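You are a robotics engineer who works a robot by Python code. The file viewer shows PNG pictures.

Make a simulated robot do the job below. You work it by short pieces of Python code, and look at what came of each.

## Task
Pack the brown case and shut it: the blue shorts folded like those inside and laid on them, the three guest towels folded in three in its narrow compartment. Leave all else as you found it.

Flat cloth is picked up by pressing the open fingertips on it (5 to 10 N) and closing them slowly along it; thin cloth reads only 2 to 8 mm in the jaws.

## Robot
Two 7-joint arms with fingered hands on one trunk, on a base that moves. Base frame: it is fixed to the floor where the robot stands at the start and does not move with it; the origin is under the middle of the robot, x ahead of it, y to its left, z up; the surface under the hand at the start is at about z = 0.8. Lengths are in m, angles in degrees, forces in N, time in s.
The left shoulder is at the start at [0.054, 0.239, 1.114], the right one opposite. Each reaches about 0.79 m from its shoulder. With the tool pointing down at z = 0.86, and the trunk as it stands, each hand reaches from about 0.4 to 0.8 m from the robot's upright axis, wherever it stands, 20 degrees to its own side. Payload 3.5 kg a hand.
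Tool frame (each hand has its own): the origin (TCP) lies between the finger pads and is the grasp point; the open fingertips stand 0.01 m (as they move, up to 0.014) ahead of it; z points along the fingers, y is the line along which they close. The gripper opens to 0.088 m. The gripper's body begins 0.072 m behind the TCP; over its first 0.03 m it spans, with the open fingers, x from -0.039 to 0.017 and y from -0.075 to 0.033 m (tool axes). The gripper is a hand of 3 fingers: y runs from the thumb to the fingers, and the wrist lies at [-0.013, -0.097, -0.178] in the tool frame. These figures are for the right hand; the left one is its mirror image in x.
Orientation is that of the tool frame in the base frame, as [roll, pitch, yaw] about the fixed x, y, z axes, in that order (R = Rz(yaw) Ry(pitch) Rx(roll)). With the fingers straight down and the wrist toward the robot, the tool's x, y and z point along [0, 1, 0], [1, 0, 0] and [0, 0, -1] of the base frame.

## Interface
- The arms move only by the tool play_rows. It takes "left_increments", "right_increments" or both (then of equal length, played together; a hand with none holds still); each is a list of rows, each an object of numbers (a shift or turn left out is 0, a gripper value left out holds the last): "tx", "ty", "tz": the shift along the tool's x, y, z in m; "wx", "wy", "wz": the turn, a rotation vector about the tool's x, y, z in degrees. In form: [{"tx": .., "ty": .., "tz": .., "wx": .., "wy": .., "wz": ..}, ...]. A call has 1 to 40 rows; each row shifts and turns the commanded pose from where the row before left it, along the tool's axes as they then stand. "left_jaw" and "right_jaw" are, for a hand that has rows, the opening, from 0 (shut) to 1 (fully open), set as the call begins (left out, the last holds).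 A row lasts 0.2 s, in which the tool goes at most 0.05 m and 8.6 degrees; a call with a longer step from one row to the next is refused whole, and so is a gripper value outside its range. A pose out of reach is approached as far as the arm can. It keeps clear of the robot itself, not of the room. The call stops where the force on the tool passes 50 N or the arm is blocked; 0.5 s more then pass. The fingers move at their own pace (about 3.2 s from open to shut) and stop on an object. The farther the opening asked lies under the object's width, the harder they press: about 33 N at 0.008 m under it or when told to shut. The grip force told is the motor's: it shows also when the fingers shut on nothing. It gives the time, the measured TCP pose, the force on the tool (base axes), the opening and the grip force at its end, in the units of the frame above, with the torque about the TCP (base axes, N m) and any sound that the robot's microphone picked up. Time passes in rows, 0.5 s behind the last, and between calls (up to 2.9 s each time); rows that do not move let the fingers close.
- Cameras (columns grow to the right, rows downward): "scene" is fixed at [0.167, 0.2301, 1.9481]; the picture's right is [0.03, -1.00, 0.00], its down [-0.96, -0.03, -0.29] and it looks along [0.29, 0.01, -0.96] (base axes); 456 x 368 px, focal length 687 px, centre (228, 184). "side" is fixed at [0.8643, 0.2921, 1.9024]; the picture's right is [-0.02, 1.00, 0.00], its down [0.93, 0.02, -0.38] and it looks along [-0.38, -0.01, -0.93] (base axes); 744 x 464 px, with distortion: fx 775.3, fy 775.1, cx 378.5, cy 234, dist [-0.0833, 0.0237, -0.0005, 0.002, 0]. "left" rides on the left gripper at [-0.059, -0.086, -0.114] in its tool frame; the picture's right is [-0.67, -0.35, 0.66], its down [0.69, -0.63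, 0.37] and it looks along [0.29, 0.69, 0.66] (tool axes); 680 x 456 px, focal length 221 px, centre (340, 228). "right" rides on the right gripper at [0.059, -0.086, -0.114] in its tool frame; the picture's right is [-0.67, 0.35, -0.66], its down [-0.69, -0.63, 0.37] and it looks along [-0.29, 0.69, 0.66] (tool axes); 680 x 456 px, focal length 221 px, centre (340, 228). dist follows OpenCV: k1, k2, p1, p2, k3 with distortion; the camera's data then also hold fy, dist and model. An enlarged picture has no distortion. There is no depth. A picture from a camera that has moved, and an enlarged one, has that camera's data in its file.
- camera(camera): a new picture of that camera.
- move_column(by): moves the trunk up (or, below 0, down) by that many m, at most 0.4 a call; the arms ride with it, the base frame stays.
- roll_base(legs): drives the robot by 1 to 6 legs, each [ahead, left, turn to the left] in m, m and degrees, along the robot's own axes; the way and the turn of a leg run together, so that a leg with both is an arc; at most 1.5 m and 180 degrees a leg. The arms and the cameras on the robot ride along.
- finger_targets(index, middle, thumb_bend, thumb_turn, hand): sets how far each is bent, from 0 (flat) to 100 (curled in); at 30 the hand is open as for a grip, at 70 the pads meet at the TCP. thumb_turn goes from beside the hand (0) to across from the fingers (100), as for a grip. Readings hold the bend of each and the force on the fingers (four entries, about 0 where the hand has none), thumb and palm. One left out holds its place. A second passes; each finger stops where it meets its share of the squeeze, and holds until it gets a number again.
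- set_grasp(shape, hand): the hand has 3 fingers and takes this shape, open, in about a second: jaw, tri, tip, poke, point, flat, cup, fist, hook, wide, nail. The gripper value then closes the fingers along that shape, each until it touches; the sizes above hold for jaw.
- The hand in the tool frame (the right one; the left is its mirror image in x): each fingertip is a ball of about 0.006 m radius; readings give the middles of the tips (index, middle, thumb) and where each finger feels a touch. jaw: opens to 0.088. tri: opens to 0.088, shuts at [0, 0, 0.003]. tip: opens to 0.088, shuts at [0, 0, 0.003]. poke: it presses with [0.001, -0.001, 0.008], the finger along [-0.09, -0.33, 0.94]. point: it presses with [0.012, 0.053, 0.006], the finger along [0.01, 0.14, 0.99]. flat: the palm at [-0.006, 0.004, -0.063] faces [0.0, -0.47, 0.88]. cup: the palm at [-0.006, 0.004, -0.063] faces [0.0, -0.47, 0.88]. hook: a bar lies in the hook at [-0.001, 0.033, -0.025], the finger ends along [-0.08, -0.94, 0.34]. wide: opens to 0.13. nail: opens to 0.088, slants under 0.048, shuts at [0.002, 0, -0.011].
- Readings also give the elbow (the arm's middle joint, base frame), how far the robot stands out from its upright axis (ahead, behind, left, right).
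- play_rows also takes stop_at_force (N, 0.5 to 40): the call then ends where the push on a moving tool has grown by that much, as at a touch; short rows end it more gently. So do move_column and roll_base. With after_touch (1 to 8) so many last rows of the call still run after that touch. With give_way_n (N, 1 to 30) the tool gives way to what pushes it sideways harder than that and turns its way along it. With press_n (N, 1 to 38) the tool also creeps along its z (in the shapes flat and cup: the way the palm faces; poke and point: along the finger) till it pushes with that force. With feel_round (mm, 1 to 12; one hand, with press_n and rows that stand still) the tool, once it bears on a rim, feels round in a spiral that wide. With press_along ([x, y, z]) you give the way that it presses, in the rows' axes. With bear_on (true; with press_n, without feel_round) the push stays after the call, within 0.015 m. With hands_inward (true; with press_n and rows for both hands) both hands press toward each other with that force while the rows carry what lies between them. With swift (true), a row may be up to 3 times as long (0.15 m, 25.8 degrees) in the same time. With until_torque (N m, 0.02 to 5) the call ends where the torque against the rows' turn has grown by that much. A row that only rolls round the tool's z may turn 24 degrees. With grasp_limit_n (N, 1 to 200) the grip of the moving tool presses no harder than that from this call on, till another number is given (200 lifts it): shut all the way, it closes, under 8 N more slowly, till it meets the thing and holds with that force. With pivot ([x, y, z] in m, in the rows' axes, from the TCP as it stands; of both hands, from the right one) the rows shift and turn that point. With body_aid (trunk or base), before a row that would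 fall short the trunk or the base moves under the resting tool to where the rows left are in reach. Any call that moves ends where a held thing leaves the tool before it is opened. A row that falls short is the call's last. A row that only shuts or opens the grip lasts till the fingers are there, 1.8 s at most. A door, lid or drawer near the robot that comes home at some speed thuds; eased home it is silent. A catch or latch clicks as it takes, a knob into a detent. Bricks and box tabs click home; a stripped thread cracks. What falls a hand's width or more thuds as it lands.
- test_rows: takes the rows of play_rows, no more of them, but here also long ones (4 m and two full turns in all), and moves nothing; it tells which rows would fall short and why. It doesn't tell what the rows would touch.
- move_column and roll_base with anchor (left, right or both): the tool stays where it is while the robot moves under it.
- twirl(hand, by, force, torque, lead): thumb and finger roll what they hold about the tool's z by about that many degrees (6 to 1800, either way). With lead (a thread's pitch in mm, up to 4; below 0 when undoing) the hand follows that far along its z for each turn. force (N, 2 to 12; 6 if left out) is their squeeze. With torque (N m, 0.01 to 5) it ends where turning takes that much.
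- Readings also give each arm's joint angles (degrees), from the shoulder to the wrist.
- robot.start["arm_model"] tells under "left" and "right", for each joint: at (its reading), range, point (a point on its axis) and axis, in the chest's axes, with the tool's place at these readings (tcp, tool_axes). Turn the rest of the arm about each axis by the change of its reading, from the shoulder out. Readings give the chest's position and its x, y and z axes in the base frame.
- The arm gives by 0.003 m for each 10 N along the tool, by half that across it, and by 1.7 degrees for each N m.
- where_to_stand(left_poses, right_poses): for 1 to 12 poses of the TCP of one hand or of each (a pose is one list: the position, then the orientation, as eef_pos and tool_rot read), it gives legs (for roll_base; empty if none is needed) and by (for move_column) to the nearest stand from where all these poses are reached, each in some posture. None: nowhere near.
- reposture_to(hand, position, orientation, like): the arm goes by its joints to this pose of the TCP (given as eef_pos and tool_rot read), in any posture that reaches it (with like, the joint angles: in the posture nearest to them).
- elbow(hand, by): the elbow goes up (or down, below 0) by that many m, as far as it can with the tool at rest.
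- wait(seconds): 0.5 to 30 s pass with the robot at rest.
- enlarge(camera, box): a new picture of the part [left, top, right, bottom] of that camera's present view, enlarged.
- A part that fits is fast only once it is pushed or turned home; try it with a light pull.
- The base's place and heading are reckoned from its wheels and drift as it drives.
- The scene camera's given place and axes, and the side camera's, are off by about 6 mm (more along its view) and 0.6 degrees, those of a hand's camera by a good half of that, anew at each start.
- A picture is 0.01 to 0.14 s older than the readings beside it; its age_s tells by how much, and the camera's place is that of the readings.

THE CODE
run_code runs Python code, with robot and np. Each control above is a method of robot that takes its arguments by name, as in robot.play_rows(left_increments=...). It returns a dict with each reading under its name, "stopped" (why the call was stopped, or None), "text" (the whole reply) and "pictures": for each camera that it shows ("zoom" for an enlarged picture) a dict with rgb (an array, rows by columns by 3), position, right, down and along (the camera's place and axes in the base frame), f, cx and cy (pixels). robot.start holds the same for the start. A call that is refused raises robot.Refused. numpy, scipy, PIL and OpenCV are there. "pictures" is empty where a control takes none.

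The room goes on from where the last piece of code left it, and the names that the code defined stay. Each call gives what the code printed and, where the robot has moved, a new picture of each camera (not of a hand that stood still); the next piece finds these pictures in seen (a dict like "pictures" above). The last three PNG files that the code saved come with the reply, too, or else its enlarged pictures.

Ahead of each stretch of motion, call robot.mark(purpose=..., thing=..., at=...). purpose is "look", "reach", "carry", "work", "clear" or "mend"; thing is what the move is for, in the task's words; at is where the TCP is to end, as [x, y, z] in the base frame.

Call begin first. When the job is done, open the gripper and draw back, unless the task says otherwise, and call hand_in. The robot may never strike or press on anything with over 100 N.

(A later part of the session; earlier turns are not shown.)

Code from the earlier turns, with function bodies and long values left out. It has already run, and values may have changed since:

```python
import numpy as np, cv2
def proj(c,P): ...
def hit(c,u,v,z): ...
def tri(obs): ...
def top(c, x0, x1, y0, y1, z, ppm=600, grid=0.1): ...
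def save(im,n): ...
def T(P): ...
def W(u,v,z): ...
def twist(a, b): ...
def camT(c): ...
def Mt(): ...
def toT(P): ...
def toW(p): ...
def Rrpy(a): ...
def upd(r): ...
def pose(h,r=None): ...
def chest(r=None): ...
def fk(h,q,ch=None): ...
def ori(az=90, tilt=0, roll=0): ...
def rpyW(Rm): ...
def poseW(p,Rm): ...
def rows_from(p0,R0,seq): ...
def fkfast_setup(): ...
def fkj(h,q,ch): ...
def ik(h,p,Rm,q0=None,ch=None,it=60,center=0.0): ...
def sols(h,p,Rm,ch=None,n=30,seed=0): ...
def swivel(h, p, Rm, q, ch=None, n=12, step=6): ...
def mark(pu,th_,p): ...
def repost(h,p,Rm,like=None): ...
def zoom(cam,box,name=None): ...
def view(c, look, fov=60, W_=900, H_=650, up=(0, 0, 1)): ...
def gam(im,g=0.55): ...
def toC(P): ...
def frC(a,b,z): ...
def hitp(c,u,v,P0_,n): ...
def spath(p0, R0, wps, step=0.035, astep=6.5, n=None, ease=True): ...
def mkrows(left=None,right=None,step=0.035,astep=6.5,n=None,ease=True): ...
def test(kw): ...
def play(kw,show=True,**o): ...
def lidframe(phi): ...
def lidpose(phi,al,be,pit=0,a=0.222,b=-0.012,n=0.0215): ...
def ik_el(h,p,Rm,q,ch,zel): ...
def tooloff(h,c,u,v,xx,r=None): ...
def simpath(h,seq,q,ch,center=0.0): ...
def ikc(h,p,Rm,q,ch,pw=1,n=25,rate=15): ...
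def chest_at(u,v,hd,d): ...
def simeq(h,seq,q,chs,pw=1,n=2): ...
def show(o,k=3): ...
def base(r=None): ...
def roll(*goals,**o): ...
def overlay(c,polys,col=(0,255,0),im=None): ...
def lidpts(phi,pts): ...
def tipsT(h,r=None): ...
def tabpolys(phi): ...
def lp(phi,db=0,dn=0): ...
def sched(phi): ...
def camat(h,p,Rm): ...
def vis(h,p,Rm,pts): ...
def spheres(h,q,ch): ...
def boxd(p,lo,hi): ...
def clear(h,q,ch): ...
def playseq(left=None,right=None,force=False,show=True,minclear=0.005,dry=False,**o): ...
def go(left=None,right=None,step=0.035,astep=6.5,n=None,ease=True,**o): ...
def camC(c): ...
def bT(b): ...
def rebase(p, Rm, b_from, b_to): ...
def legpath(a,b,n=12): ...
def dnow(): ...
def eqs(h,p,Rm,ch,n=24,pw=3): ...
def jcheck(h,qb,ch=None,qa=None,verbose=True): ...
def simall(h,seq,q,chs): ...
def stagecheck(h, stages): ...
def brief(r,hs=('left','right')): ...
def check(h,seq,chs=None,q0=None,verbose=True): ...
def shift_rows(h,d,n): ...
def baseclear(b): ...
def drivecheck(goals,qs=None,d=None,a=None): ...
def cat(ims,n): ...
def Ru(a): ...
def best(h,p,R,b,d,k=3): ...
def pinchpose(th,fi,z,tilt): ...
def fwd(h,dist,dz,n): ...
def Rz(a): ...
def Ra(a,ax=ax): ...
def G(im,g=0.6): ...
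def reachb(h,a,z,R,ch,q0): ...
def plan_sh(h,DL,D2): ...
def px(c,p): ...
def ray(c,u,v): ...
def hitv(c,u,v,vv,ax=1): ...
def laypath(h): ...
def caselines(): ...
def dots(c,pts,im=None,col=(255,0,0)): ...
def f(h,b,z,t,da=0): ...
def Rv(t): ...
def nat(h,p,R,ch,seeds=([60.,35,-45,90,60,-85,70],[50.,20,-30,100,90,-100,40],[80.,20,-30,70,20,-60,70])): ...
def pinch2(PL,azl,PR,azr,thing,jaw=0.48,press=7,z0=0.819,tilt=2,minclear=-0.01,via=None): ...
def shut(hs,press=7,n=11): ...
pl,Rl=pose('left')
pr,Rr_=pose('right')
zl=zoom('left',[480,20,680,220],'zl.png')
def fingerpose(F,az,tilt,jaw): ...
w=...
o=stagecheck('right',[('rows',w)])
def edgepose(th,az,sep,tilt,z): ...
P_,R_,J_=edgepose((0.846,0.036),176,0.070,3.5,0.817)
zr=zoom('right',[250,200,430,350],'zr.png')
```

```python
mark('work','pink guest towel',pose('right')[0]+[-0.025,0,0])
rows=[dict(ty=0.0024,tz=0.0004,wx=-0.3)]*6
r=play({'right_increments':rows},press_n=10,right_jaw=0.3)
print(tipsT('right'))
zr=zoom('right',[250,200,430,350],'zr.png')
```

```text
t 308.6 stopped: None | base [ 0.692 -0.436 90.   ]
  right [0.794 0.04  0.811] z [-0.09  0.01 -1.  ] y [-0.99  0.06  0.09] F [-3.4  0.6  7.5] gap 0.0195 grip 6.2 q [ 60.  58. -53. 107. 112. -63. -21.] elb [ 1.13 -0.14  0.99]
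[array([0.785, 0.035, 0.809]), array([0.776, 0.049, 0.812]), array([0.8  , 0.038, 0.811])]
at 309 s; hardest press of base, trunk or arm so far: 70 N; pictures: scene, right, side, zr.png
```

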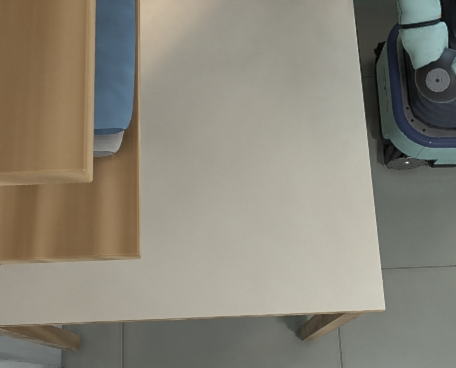

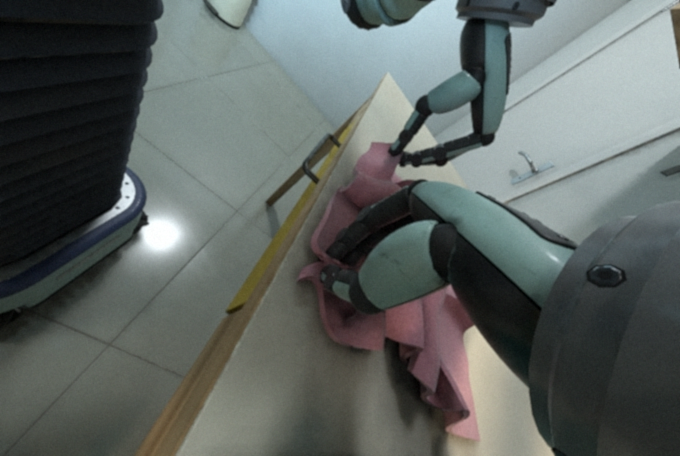

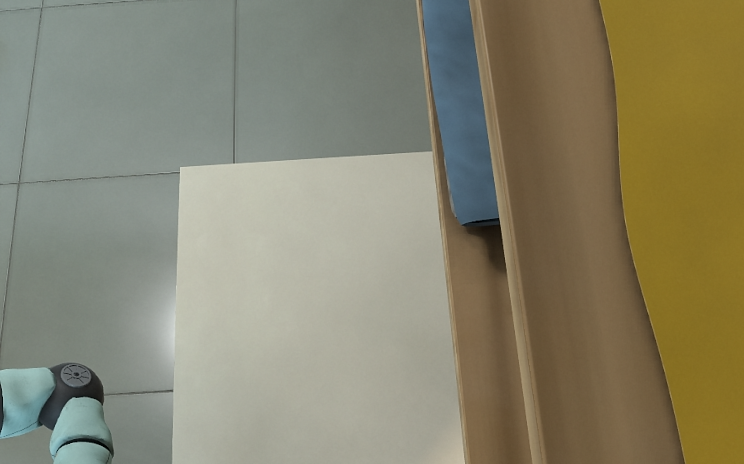

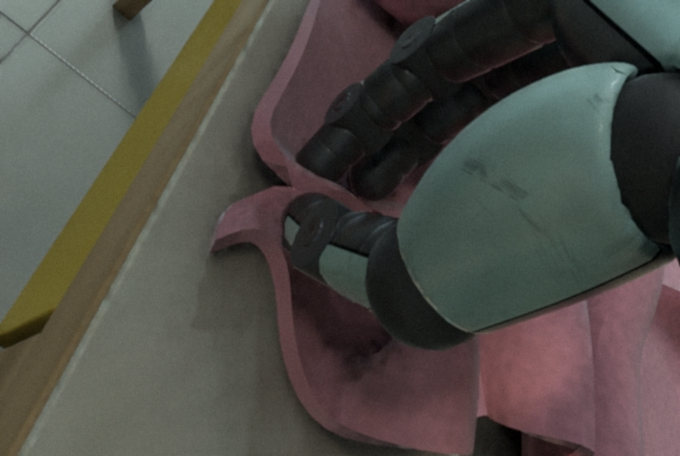

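```python
r=play({'right_increments':[dict(tx=0.0)]*4},press_n=8,right_jaw=0.0)
print(tipsT('right'))
pl,Rl=pose('left');pr,Rr_=pose('right')
mark('carry','pink guest towel',pr+[0,0,0.08])
r=go(left=[(pl+[-0.012,0,0.045],Rl)],right=[(pr+[0.0,0,0.03],Rr_),(pr+[0.012,0.01,0.083],ori(165,5))],step=0.02,minclear=-0.01)
zr=zoom('right',[230,100,430,380],'zr.png');zl=zoom('left',[290,0,680,380],'zl.png')
cat([G(zl['rgb'],0.8),G(zr['rgb'],0.8)],'t.png')
```

```text
t 310.3 stopped: None | base [ 0.692 -0.436 90.   ]
  right [0.794 0.039 0.812] z [-0.09  0.01 -1.  ] y [-0.99  0.06  0.09] F [-3.4 -1.4  9.5] gap 0.0067 grip 25.2 q [ 60.  58. -53. 107. 112. -63. -21.] elb [ 1.13 -0.14  0.99]
[array([0.787, 0.035, 0.809]), array([0.786, 0.048, 0.812]), array([0.8  , 0.038, 0.811])]
CHECK left 5 (0.058, 'elbow-table', 0, 2) q [  64.   33.  -43.  122.   82. -139.  121.] elbz [1.04, 1.08, 0.91, 0.94] err [0.0, 0.0, 0.0, 0.0]
CHECK right 5 (0.061, 'palm-table', 0, 0) q [ 67.  65. -50. 113. 112. -65.  -1.] elbz [1.01, 1.02, 1.05, 1.04] err [0.0, 0.0, 0.0, 0.0]
t 312.0 stopped: None | base [ 0.692 -0.436 90.   ]
  left [0.636 0.057 0.893] z [ 0.    0.03 -1.  ] y [0.03 1.   0.03] F [-0.  -0.1 -0.2] gap 0.0 grip 24.4 q [  60.   27.  -38.  122.   82. -146.  120.] elb [ 0.38 -0.1   0.92]
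  right [0.809 0.05  0.892] z [-0.08  0.02 -1.  ] y [-0.96  0.26  0.09] F [ 0.2 -0.  -0.3] gap 0.0021 grip 25.2 q [ 68.  67. -51. 114. 113. -63.  -2.] elb [ 1.15 -0.14  1.05]
at 312 s; hardest press of base, trunk or arm so far: 70 N; pictures: scene, right, left, side, zr.png, zl.png, t.png
```

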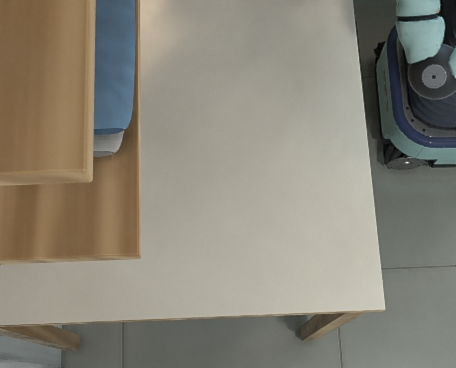

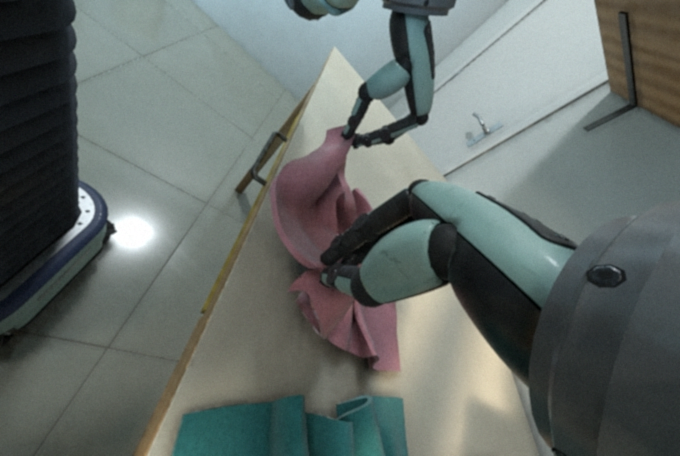

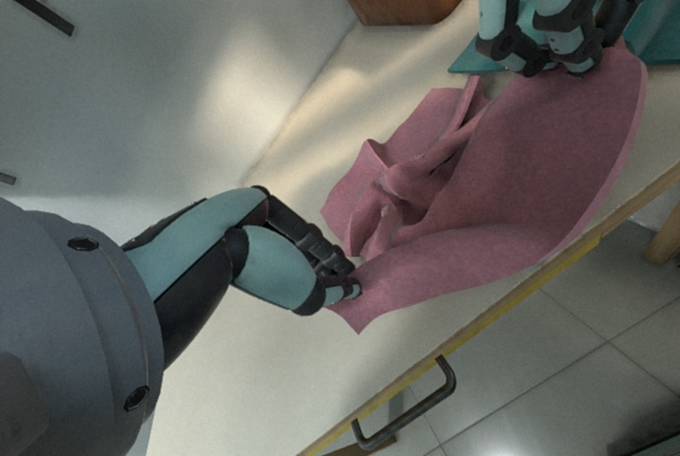

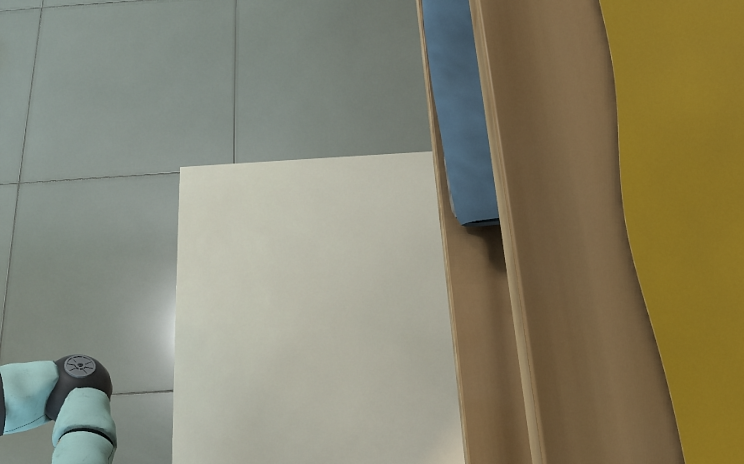

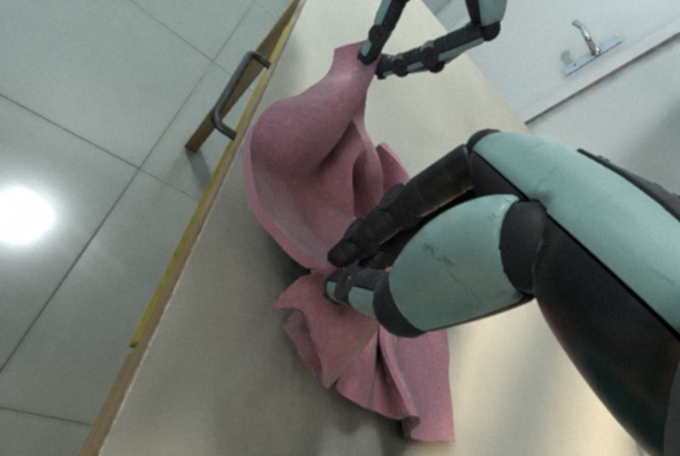

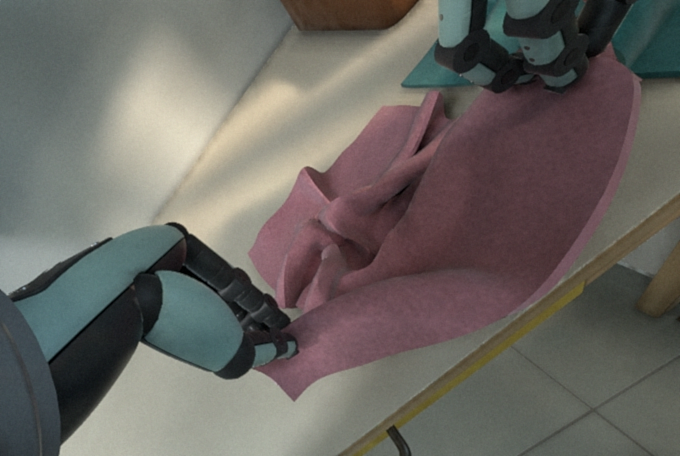

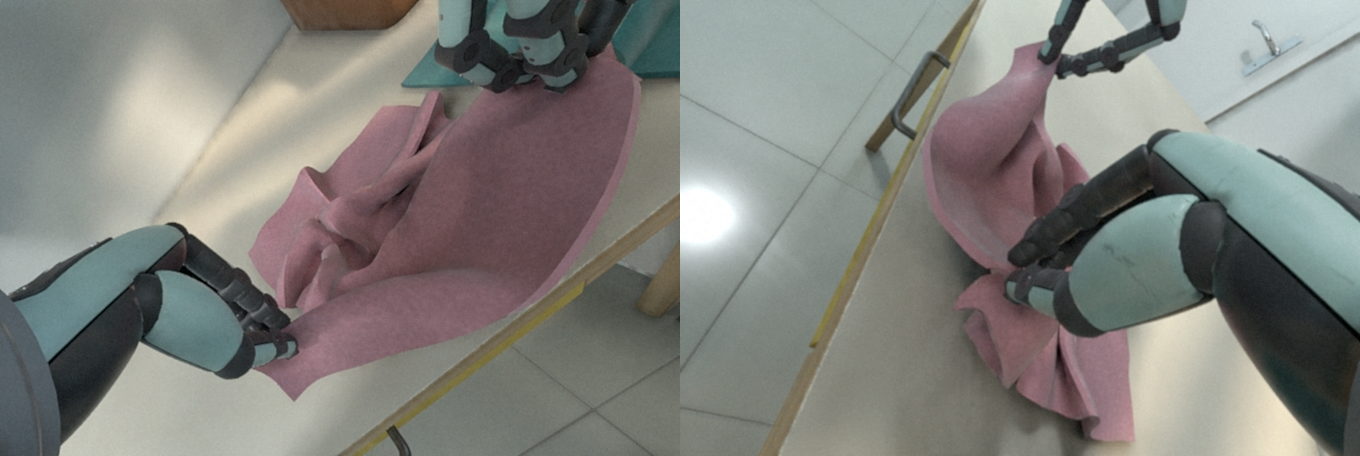

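```python
pl,Rl=pose('left');pr,Rr_=pose('right')
HL=np.array([0.585,0.115,1.28]);HR=np.array([0.792,0.105,1.28])
wl=[((0.61,0.10,1.05),Ru(25)@ori(85,0)),(HL,Ru(55)@ori(85,0))]
wr=[((0.808,0.09,1.05),Ru(25)@ori(160,0)),(HR,Ru(55)@ori(155,0))]
mark('carry','pink guest towel',HR)
r=go(left=wl,right=wr,step=0.03)
```

```text
CHECK left 16 (0.063, 'elbow-table', 0, 2) q [  99.   54.  -34.  121.   64. -116.   96.] elbz [1.03, 1.19, 1.1, 1.15] err [0.0, 0.0, 0.0, 0.0]
CHECK right 16 (0.144, 'palm-table', 0, 0) q [106.  68. -39. 111.  93. -76.  15.] elbz [1.18, 1.19, 1.2, 1.2] err [0.0, 0.0, 0.0, 0.0]
t 316.5 stopped: None | base [ 0.692 -0.436 90.   ]
  left [0.584 0.115 1.28 ] z [ 0.    0.82 -0.57] y [0.08 0.57 0.82] F [ 1.4  1.6 -1.9] gap 0.0 grip 24.9 q [  93.   40.  -21.  121.   60. -126.   87.] elb [ 0.36 -0.05  1.1 ]
  right [0.79  0.103 1.281] z [ 0.    0.82 -0.57] y [-0.91  0.24  0.34] F [-0.2  1.6  2.1] gap 0.0006 grip 25.0 q [107.  69. -39. 112.  94. -76.  15.] elb [ 1.11 -0.12  1.2 ]
at 317 s; hardest press of base, trunk or arm so far: 70 N; pictures: scene, right, left, side
```

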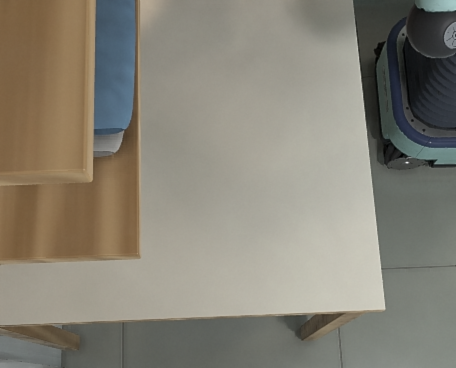

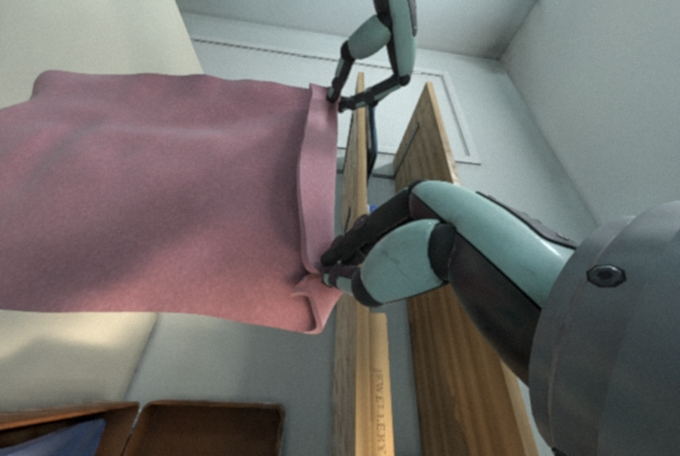

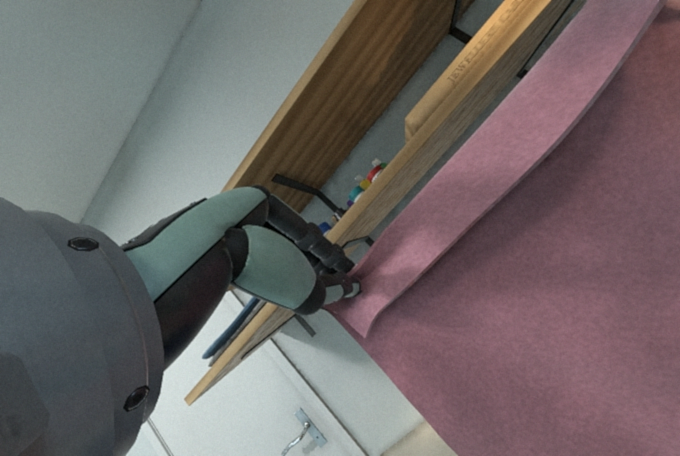

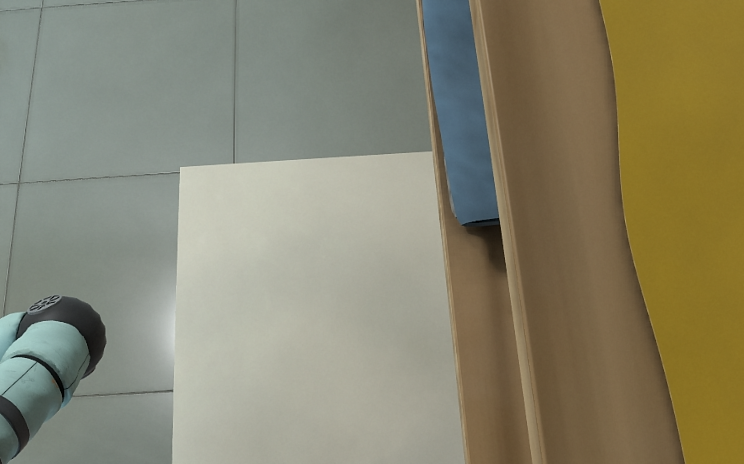

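```python
cr=camT(seen['right']);cl=camT(seen['left'])
for vv in (0.11,0.125,0.14):
    print(vv,[hitv(cr,*p,vv).round(3) for p in [(40,72),(33,97),(160,75),(308,88),(0,308),(160,312),(315,333)]])
for uu in (0.555,0.565,0.575): print(uu,hitv(cr,40,72,uu,0))
print(tri([(cr,311,85),(cl,364,337)]))
zr=zoom('right',[0,30,200,200],'zr.png')
```

```text
0.11 [array([0.596, 0.11 , 0.961]), array([0.638, 0.11 , 0.983]), array([0.572, 0.11 , 1.071]), array([0.557, 0.11 , 1.238]), array([0.827, 0.11 , 1.093]), array([0.824, 0.11 , 1.179]), array([0.831, 0.11 , 1.272])]
0.125 [array([0.571, 0.125, 0.93 ]), array([0.617, 0.125, 0.954]), array([0.545, 0.125, 1.051]), array([0.529, 0.125, 1.235]), array([0.825, 0.125, 1.076]), array([0.822, 0.125, 1.169]), array([0.83 , 0.125, 1.273])]
0.14 [array([0.546, 0.14 , 0.899]), array([0.597, 0.14 , 0.926]), array([0.518, 0.14 , 1.031]), array([0.501, 0.14 , 1.231]), array([0.823, 0.14 , 1.058]), array([0.82, 0.14, 1.16]), array([0.828, 0.14 , 1.273])]
0.555 [0.555 0.135 0.91 ]
0.565 [0.565 0.129 0.923]
0.575 [0.575 0.123 0.935]
(array([0.564, 0.103, 1.243]), array([0.001, 0.001]))
at 320 s; hardest press of base, trunk or arm so far: 70 N; pictures: zr.png
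```

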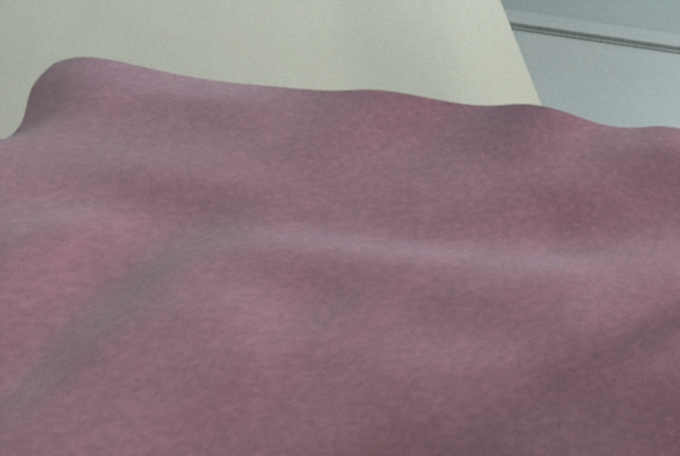

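```python
UB=0.55
keys=[(UB-0.01,1.25,55),(UB-0.15,1.08,45),(UB-0.305,0.915,10),(UB-0.25,0.90,-15),(UB-0.185,0.83,-35),(UB-0.27,0.812,0),(UB-0.17,0.92,-10),(UB-0.035,0.835,-30)]
res=[]
for hd in (5,15,25,35):
  for u0 in (-0.08,-0.04,0.0,0.04,0.08):
   for v0 in (-0.27,-0.30):
    if baseclear((u0,v0,hd))<0.035: continue
    for d in (-0.06,-0.025,0.02):
      ch=chest_at(u0,v0,hd,d);row=[]
      for h,vv,az in (('left',0.225,-5),('right',0.012,65)):
        o=[nat(h,(u,vv,z),Rv(t)@ori(az,0),ch) for u,z,t in keys]
        if h=='right': o.append(nat(h,(UB-0.075,-0.008,0.808),ori(80,78),ch,seeds=([50.,27,-50,80,-64,-67,134],[35.,-1,2,81,-45,26,36],[30.,40,-30,110,-30,-40,90])))
        row.append([-9 if x is None else int(x[0]) for x in o])
      res.append((min(min(row[0]),min(row[1])),sum(min(x,25) for x in row[0]+row[1]),hd,u0,v0,d,row,round(baseclear((u0,v0,hd)),3)))
res.sort(key=lambda x:(-x[0],-x[1]))
for x in res[:12]: print(x)
```

```text
(15, 390, 25, 0.0, -0.3, -0.06, [[18, 30, 19, 35, 32, 25, 46, 15], [46, 19, 19, 35, 26, 25, 41, 31, 26]], np.float64(0.04))
(13, 387, 25, 0.04, -0.3, -0.025, [[18, 28, 19, 32, 32, 25, 42, 35], [45, 13, 15, 31, 26, 24, 37, 31, 23]], np.float64(0.05))
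(13, 368, 15, 0.04, -0.27, 0.02, [[18, 20, 13, 26, 32, 24, 35, 36], [39, 25, 13, 24, 26, 20, 29, 19, 17]], np.float64(0.041))
(12, 378, 15, 0.0, -0.3, -0.06, [[18, 27, 16, 31, 32, 22, 40, 36], [34, 25, 12, 23, 26, 19, 28, 22, 21]], np.float64(0.06))
(10, 375, 25, 0.08, -0.3, 0.02, [[18, 27, 20, 32, 32, 25, 41, 36], [42, 14, 10, 26, 26, 20, 33, 31, 18]], np.float64(0.067))
(10, 371, 25, 0.08, -0.27, 0.02, [[18, 20, 14, 26, 32, 25, 35, 36], [43, 10, 13, 30, 26, 24, 37, 31, 22]], np.float64(0.04))
(9, 376, 25, 0.04, -0.3, -0.06, [[18, 26, 16, 29, 32, 23, 39, 36], [44, 9, 12, 31, 26, 23, 38, 31, 26]], np.float64(0.05))
(9, 358, 15, 0.04, -0.27, -0.025, [[18, 17, 9, 22, 32, 17, 30, 36], [38, 24, 10, 25, 26, 19, 30, 28, 22]], np.float64(0.041))
(7, 354, 15, 0.04, -0.3, -0.025, [[18, 23, 16, 28, 32, 23, 36, 36], [34, 21, 7, 20, 23, 15, 25, 21, 17]], np.float64(0.07))
(7, 345, 15, 0.04, -0.27, -0.06, [[18, 17, 7, 20, 32, 13, 29, 36], [37, 18, 9, 25, 26, 18, 31, 31, 25]], np.float64(0.041))
(7, 340, 15, 0.08, -0.27, 0.02, [[18, 16, 11, 20, 32, 21, 28, 36], [37, 19, 7, 21, 25, 16, 27, 24, 17]], np.float64(0.052))
(6, 362, 35, 0.08, -0.3, -0.06, [[18, 26, 18, 30, 32, 22, 40, 36], [21, 6, 6, 24, 26, 22, 27, 31, 26]], np.float64(0.046))
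at 320 s; hardest press of base, trunk or arm so far: 70 N; pictures: none, as the robot has not moved
```

```python
BF=(0.025,-0.308,23)
print(baseclear(BF),drivecheck([BF]))
mark('carry','pink guest towel',rebase(pose('right')[0],pose('right')[1],BF,base())[0])
r=roll(BF)
```

```text
DRIVE {'left': (0.208, 'elbow-shelf', array([ 0.02, -0.31, 23.  ])), 'right': (0.271, 'palm-shelf', array([ 0.66, -0.45, 86.65]))} column 0.103 legs 0.057
0.05724903418404272 0.208
t 323.8 stopped: None | base [ 0.022 -0.303 23.2  ]
  left [0.485 0.009 1.28 ] z [ 0.75  0.32 -0.58] y [0.56 0.15 0.82] F [ 2.1 -0.7 -1.7] gap 0.0 grip 24.8 q [  93.   40.  -21.  121.   60. -126.   87.] elb [0.25 0.15 1.1 ]
  right [ 0.556 -0.185  1.28 ] z [ 0.76  0.32 -0.57] y [-0.14  0.93  0.34] F [1.  2.  2.4] gap 0.0 grip 24.9 q [107.  69. -39. 112.  94. -76.  15.] elb [ 0.47 -0.57  1.2 ]
  > cut short: leg 1
at 324 s; hardest press of base, trunk or arm so far: 70 N; pictures: scene, right, left, side
```

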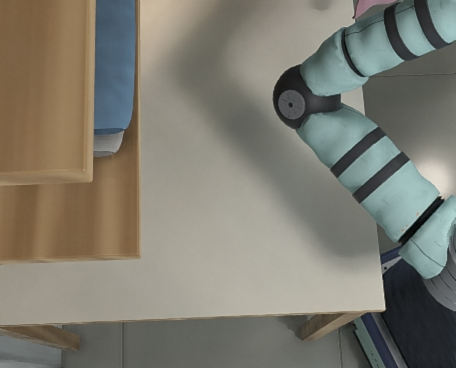

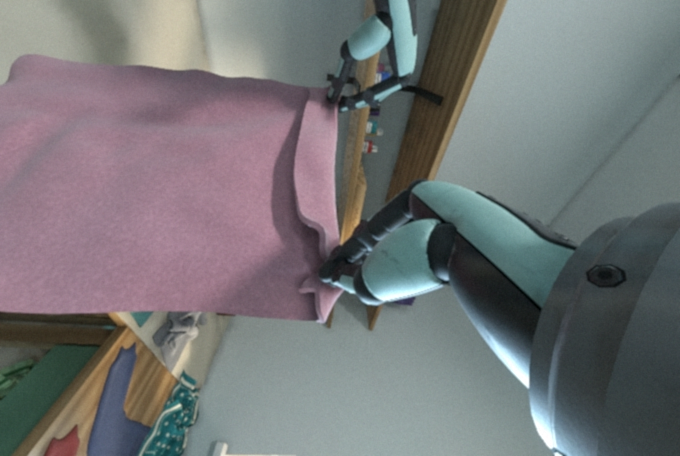

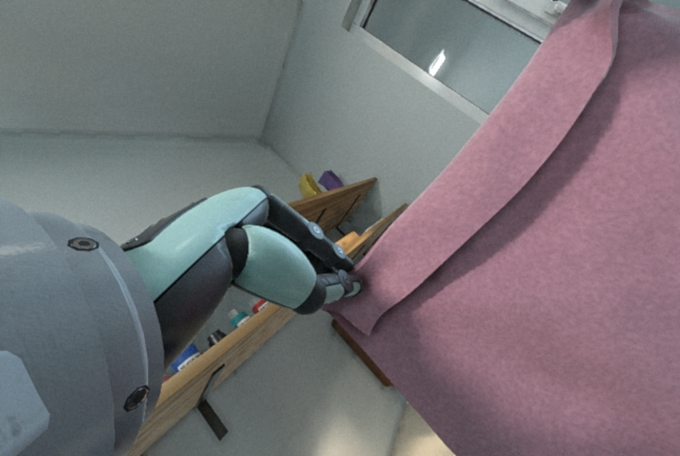

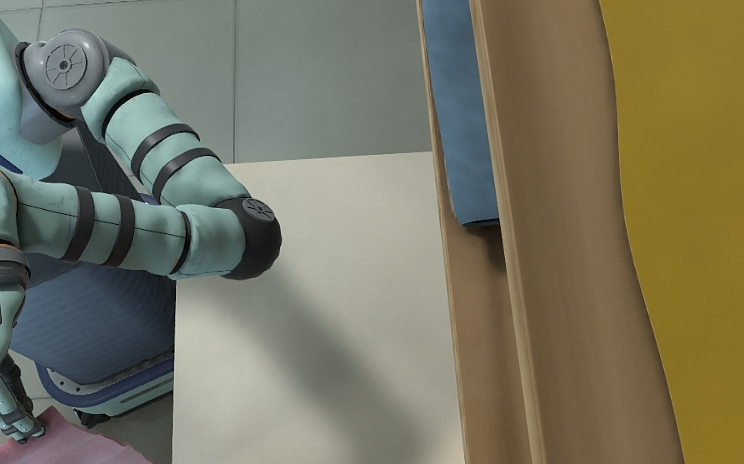

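```python
print(r['text'][:600])
cr=camT(seen['right']);cs=camT(seen['scene'])
zr=zoom('right',[270,210,400,335],'zr.png');zs=zoom('scene',[320,0,420,70],'zs.png')
print(tipsT('right'),r['right_bend'])
for p in [(22,55),(14,62)]:
    print([ (k,hitv(cr,*p,k).round(3)) for k in (0.02,0.04,0.06)])
```

```text
time: 323.8
left_eef_pos: [0.791, 0.0098, 1.28]
left_tool_rot: [125.2, -3.8, 115.0]
left_force: [2.1, -0.5, -1.7]
left_ft_torque: [-0.01, -0.13, 0.49]
left_finger_gap: 0.0
left_finger_force: 24.8
left_shape: jaw
left_bend: [72.0, 72.0, 62.0, 100.0]
left_finger forces: [0.0, 0.1, 0.0, 0.1, 0.0, 0.1]
left_fingertips: [[-0.0049, -0.002, 0.0019], [0.0088, -0.0032, 0.0035], [-0.0018, -0.0149, 0.0017]]
left_joint angles: [92.7, 40.4, -21.3, 120.8, 59.7, -125.7, 86.7]
left_elbow: [0.544, 0.13, 1.104]
right_eef_pos: [0.8765, -0.1782, 1.2801]
right_tool_rot: [148.9, 48.3, 168.6]
right_force: [0.8, 2.1,
[array([ 0.554, -0.192,  1.275]), array([ 0.562, -0.177,  1.289]), array([ 0.559, -0.189,  1.281])] [74.0, 67.0, 71.0, 100.0]
[(0.02, array([0.474, 0.02 , 0.928])), (0.04, array([0.476, 0.04 , 0.906])), (0.06, array([0.478, 0.06 , 0.884]))]
[(0.02, array([0.482, 0.02 , 0.915])), (0.04, array([0.485, 0.04 , 0.892])), (0.06, array([0.487, 0.06 , 0.869]))]
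at 325 s; hardest press of base, trunk or arm so far: 70 N; pictures: zr.png, zs.png
```

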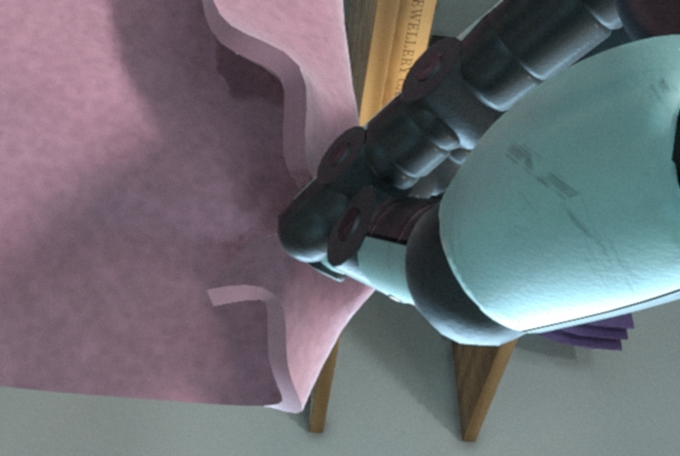

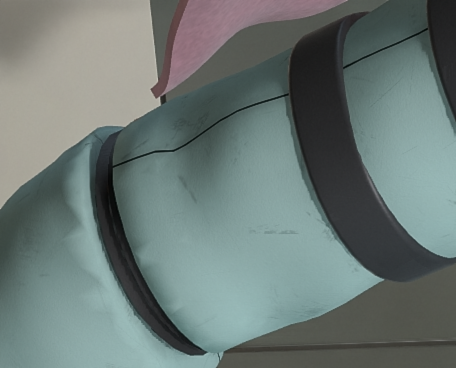

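```python
print(tri([(zs,155,93),(cr,19,57)]))
for z in (0.84,0.86,0.88,0.9,0.92): print(hit(zs,155,93,z), px(cr,hit(zs,155,93,z)))
```

```text
(array([0.478, 0.034, 0.908]), array([0., 0.]))
[0.517 0.018 0.84 ] [-36.738  89.809]
[0.506 0.023 0.86 ] [-20.679  80.191]
[0.494 0.027 0.88 ] [-4.436 70.464]
[0.483 0.032 0.9  ] [11.991 60.627]
[0.471 0.037 0.92 ] [28.608 50.676]
at 325 s; hardest press of base, trunk or arm so far: 70 N; pictures: none, as the robot has not moved
```

```python
cd=camT(seen['side'])
T_=tipsT('left');print(T_,[px(cd,t) for t in T_])
save(dots(cd,T_)[360:464,0:160].repeat(5,0).repeat(5,1),'t.png')
VN,VF=-0.002,0.201
def lay_wps(h,pts,az,du=0.0):
    vv=VF if h=='left' else VN
    return [(np.array([u+du,vv,z]),Rv(t)@ori(az,0)) for u,z,t in pts]
UB=0.55
laypts=[(UB+0.005,1.215,55),(UB-0.005,1.185,55),(UB-0.06,1.155,52),(UB-0.115,1.12,48),(UB-0.19,1.06,40),(UB-0.26,0.99,25),(UB-0.315,0.92,10)]
wl=lay_wps('left',laypts,-5);wr=lay_wps('right',laypts,65,-0.011)
r_=go(left=wl,right=wr,dry=True)
```

```text
[array([0.487, 0.004, 1.277]), array([0.483, 0.018, 1.276]), array([0.479, 0.005, 1.267])] [array([ 25.139, 437.547]), array([ 42.002, 431.77 ]), array([ 32.41 , 428.757])]
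CHECK left 22 (0.079, 'wrist-shelf', 7, 0) q [-19.  70.  39. 129. 106. -68.  11.] elbz [1.0, 0.99, 1.01, 1.01] err [0.0, 0.0, 0.0, 0.0]
CHECK right 22 (0.159, 'palm-table', 21, 0) q [ 116.    3.  -79.  109.   87. -105.  123.] elbz [0.9, 1.17, 1.1, 1.14] err [0.007, 0.0, 0.0, 0.0]
at 325 s; hardest press of base, trunk or arm so far: 70 N; pictures: scene, side, t.png
```

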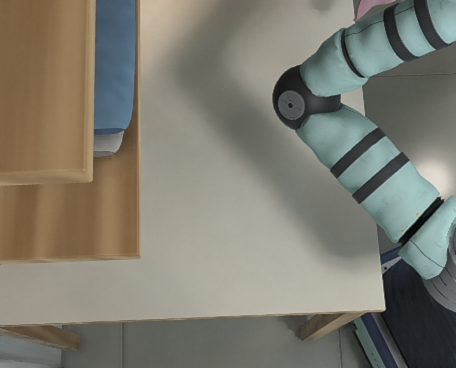

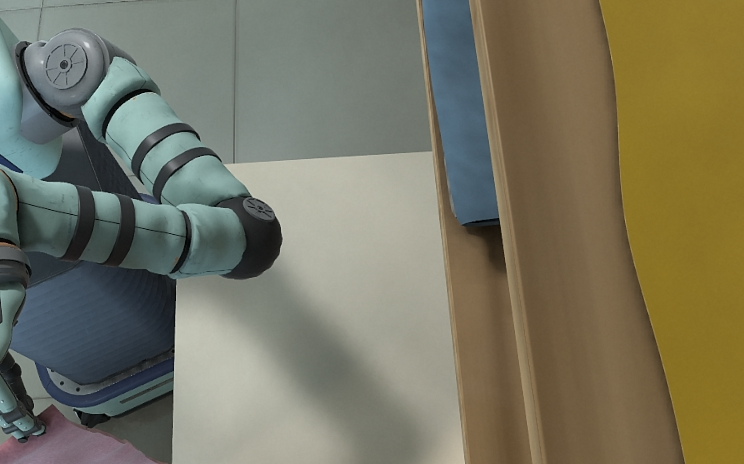

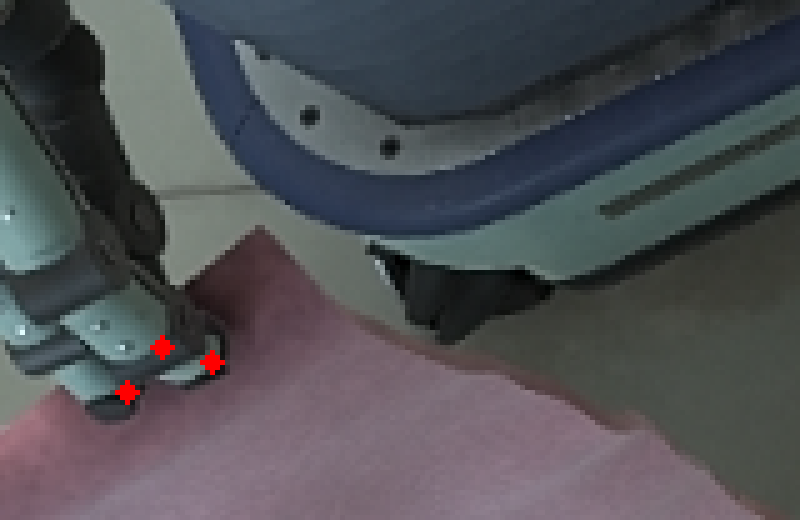

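```python
mark('work','pink guest towel',wr[-1][0])
r=go(left=wl[:1],right=wr[:1],step=0.03)
r=go(left=wl[1:],right=wr[1:],step=0.028)
```

```text
CHECK left 9 (0.079, 'wrist-shelf', 8, 0) q [ 69.  60. -10.  90.  79. -48.  14.] elbz [1.06, 1.08, 1.04, 1.05] err [0.0, 0.0, 0.0, 0.0]
CHECK right 9 (0.305, 'palm-shelf', 8, 3) q [ 120.   29.  -61.   88.   67. -100.   53.] elbz [1.08, 1.19, 1.22, 1.21] err [0.0, 0.0, 0.0, 0.0]
t 327.9 stopped: None | base [ 0.022 -0.303 23.2  ]
  left [0.555 0.202 1.215] z [ 0.82 -0.   -0.57] y [ 0.57 -0.08  0.82] F [ 2.5  0.  -2. ] gap 0.0 grip 24.9 q [ 69.  57.  -7.  90.  78. -51.  15.] elb [0.14 0.22 1.04]
  right [ 0.544 -0.001  1.216] z [ 0.82  0.   -0.57] y [0.24 0.91 0.35] F [2.9 0.5 1.1] gap 0.0 grip 24.5 q [120.  30. -62.  89.  68. -99.  54.] elb [ 0.46 -0.36  1.22]
CHECK left 19 (0.092, 'wrist-shelf', 0, 0) q [-17.  69.  38. 130. 106. -70.  13.] elbz [1.0, 0.99, 1.0, 1.0] err [0.0, 0.0, 0.0, 0.0]
CHECK right 19 (0.159, 'palm-table', 18, 0) q [ 117.    4.  -80.  110.   87. -104.  123.] elbz [0.9, 1.16, 1.1, 1.15] err [0.007, 0.0, 0.0, 0.0]
t 332.7 stopped: None | base [ 0.022 -0.303 23.2  ]
  left [0.234 0.202 0.921] z [ 0.17  0.01 -0.98] y [ 0.98 -0.09  0.17] F [ 0.5 -1.  -0.1] gap 0.0 grip 25.4 q [-16.  68.  39. 130. 106. -72.  14.] elb [-0.17  0.19  1.  ]
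  right [ 0.221 -0.     0.922] z [ 0.17  0.   -0.99] y [0.42 0.9  0.07] F [0.4 0.9 1.6] gap 0.0 grip 25.2 q [ 110.    2.  -75.  110.   87. -114.  123.] elb [ 0.4  -0.25  1.11]
at 333 s; hardest press of base, trunk or arm so far: 70 N; pictures: scene, right, left, side
```

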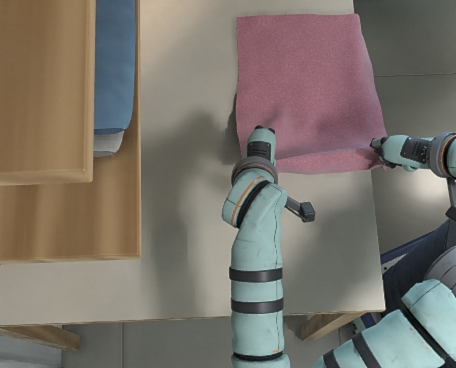

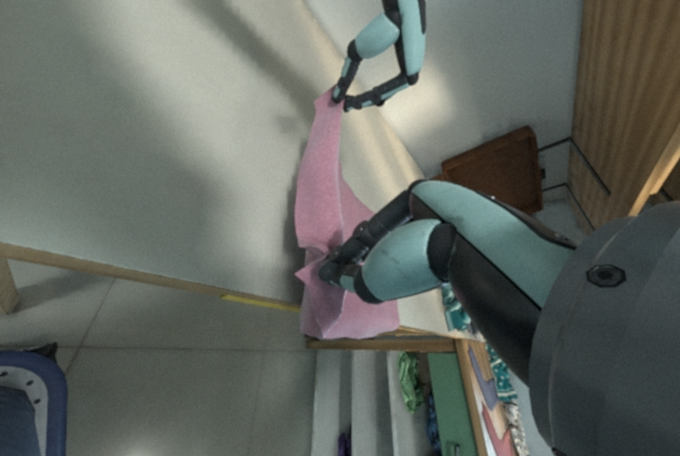

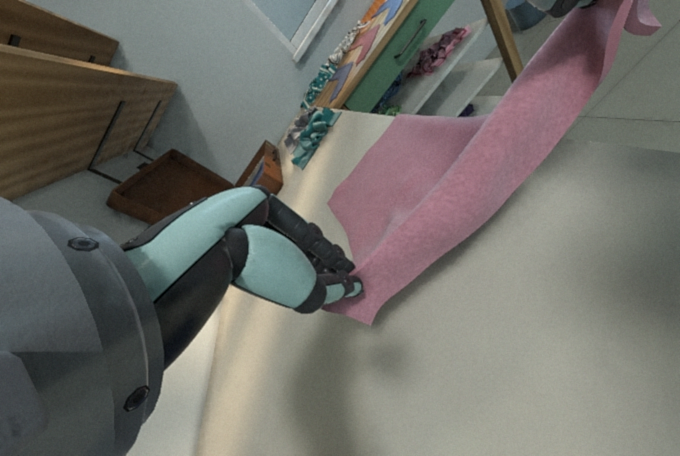

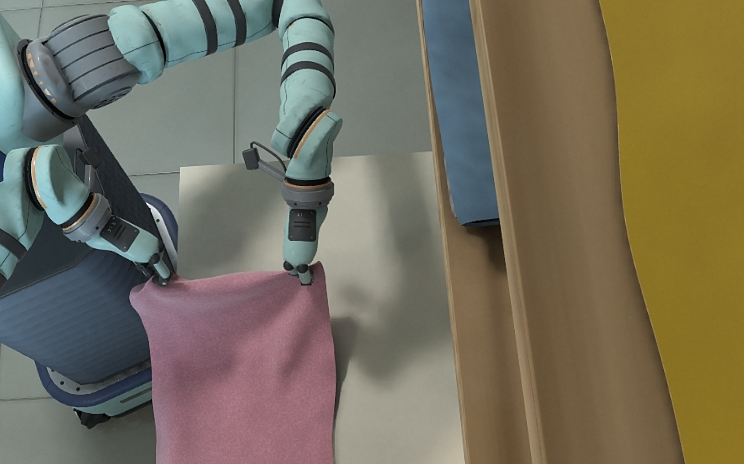

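```python
cs=camT(seen['scene']);cd=camT(seen['side']);cl=camT(seen['left']);cr=camT(seen['right'])
cat([top(c,0.15,0.62,-0.1,0.3,0.804,ppm=1400,grid=0.05) for c in (cs,cd)],'t.png')
print([hit(cs,*p,0.804).round(3) for p in [(237,17),(358,14),(354,3)]])
print(hit(cl,328,204,0.804),tri([(cs,237,17),(cl,328,204)]))
```

```text
[array([0.555, 0.229, 0.804]), array([0.551, 0.001, 0.804]), array([0.575, 0.006, 0.804])]
[0.558 0.239 0.804] (array([0.55 , 0.233, 0.809]), array([0.004, 0.004]))
at 333 s; hardest press of base, trunk or arm so far: 70 N; pictures: t.png
```

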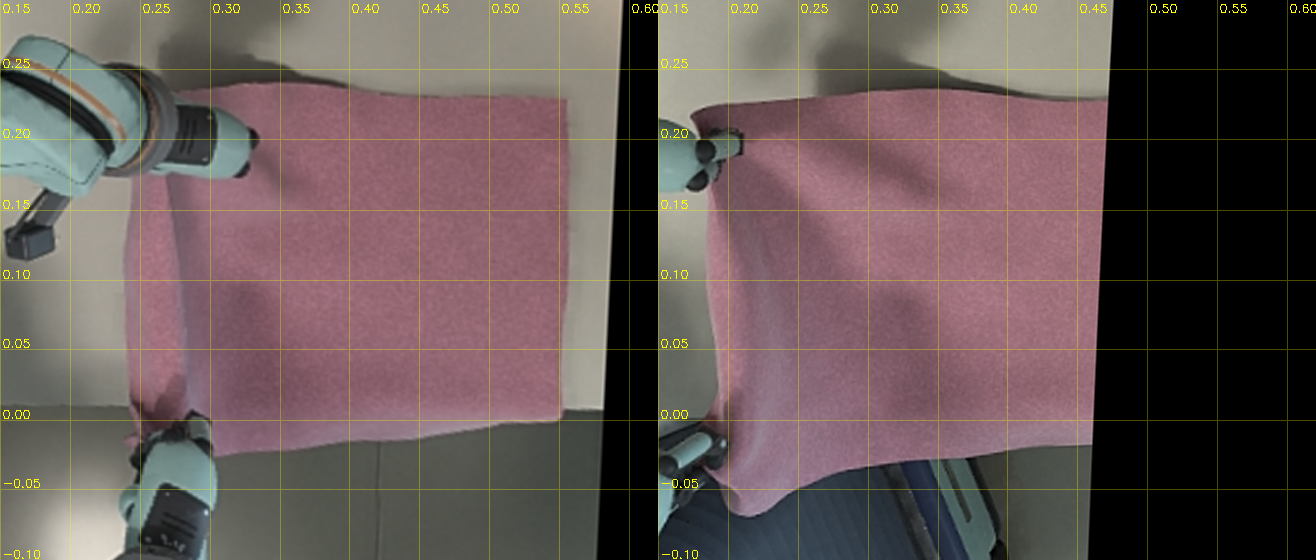

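```python
f1=[(0.275,0.905,-5),(0.325,0.875,-22),(0.366,0.824,-35)]
wl=lay_wps('left',f1,-5);wr=lay_wps('right',f1,65,0.008)
wr[0]=(wr[0][0]+[-0.012,0,0],wr[0][1]);wr[1]=(wr[1][0]+[-0.004,0,0],wr[1][1])
mark('work','pink guest towel',wr[-1][0])
r=go(left=wl,right=wr,step=0.02)
z=[dict(tx=0.0)]*2
r=play(dict(left_increments=z,right_increments=z),left_jaw=0.3,right_jaw=0.3)
```

```text
CHECK left 11 (0.058, 'palm-table', 10, 0) q [  63.   66.  -48.   87.  115. -106.   38.] elbz [1.04, 1.06, 1.02, 1.03] err [0.0, 0.0, 0.0, 0.0]
CHECK right 11 (0.05, 'palm-table', 10, 3) q [ 76.  20. -62.  85.  96. -71.  60.] elbz [0.96, 0.97, 0.96, 0.97] err [0.0, 0.0, 0.0, 0.0]
t 336.1 stopped: None | base [ 0.022 -0.303 23.2  ]
  left [0.366 0.201 0.824] z [-0.57 -0.   -0.82] y [ 0.82 -0.09 -0.57] F [ 0.4 -0.   1.2] gap 0.0 grip 24.9 q [  61.   65.  -44.   88.  115. -109.   40.] elb [0.1  0.23 1.02]
  right [ 0.374 -0.002  0.824] z [-0.57 -0.   -0.82] y [ 0.34  0.91 -0.24] F [-0.3 -1.8  3. ] gap 0.0 grip 24.6 q [ 74.  19. -58.  86.  95. -76.  61.] elb [ 0.46 -0.38  0.96]
t 337.6 stopped: None | base [ 0.022 -0.303 23.2  ]
  left [0.366 0.201 0.824] z [-0.57 -0.   -0.82] y [ 0.82 -0.09 -0.57] F [ 0.4 -0.   1.9] gap 0.0262 grip 0.0 q [  61.   65.  -44.   88.  115. -109.   40.] elb [0.1  0.23 1.02]
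  right [ 0.374 -0.003  0.825] z [-0.57 -0.   -0.82] y [ 0.34  0.91 -0.24] F [-1.2 -2.3  4.7] gap 0.0309 grip 0.1 q [ 74.  19. -58.  86.  95. -76.  61.] elb [ 0.46 -0.38  0.96]
at 338 s; hardest press of base, trunk or arm so far: 70 N; pictures: scene, right, left, side
```

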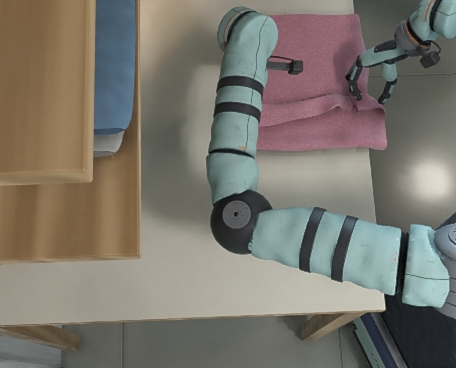

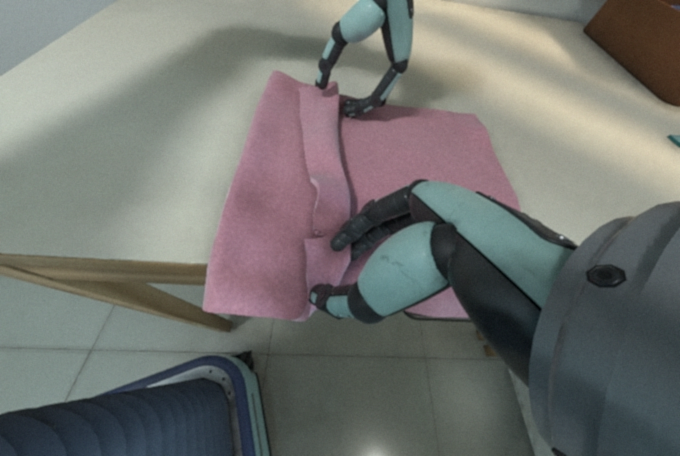

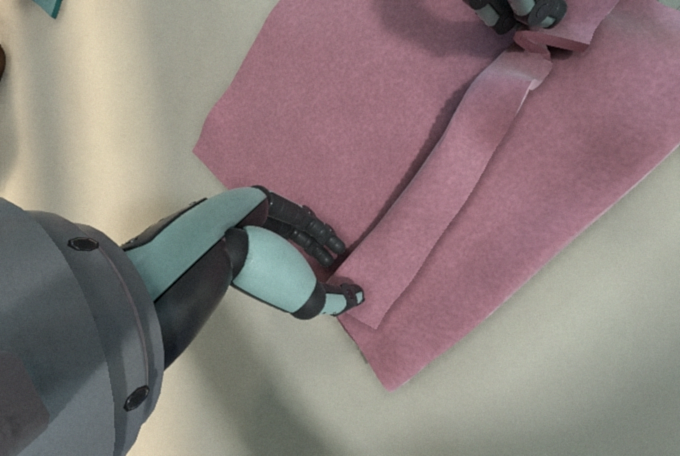

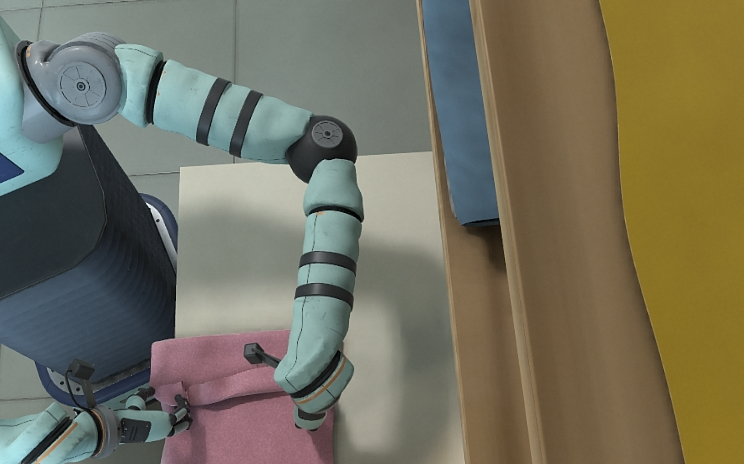

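```python
pl,Rl=pose('left');pr,Rr_=pose('right')
mark('clear','pink guest towel',pr+[0.0,-0.03,0.05])
r=go(left=[(pl+[0.015,0,0.014],Rv(6)@Rl),(pl+[0.01,0,0.05],Rv(18)@Rl),(pl+[-0.04,0.0,0.07],Rv(35)@Rl)],
     right=[(pr+[0.015,-0.003,0.016],Rv(6)@Rr_),(pr+[0.01,-0.02,0.05],Rv(18)@Rr_),(pr+[-0.035,-0.05,0.06],ori(78,15))],step=0.025)
```

```text
CHECK left 9 (0.066, 'palm-table', 0, 3) q [ 23.  93. -13. 117. 102. -57.  22.] elbz [1.11, 1.13, 1.06, 1.09] err [0.0, 0.0, 0.0, 0.0]
CHECK right 9 (0.063, 'palm-table', 0, 0) q [ 75.  29. -66. 126.  55. -83.  78.] elbz [0.92, 0.97, 0.97, 0.97] err [0.0, 0.0, 0.0, 0.0]
t 339.9 stopped: None | base [ 0.022 -0.303 23.2  ]
  left [0.327 0.202 0.894] z [ 0.  0. -1.] y [ 1.   -0.09  0.  ] F [ 1.2 -0.3  0.1] gap 0.0265 grip 0.1 q [ 20.  86.  -6. 117. 101. -66.  25.] elb [-0.06  0.24  1.06]
  right [ 0.339 -0.052  0.884] z [ 0.05  0.25 -0.97] y [0.21 0.94 0.26] F [ 1.3 -1.1 -0.6] gap 0.0273 grip 0.1 q [ 73.  28. -64. 126.  55. -85.  77.] elb [ 0.47 -0.43  0.97]
at 340 s; hardest press of base, trunk or arm so far: 70 N; pictures: scene, right, left, side
```

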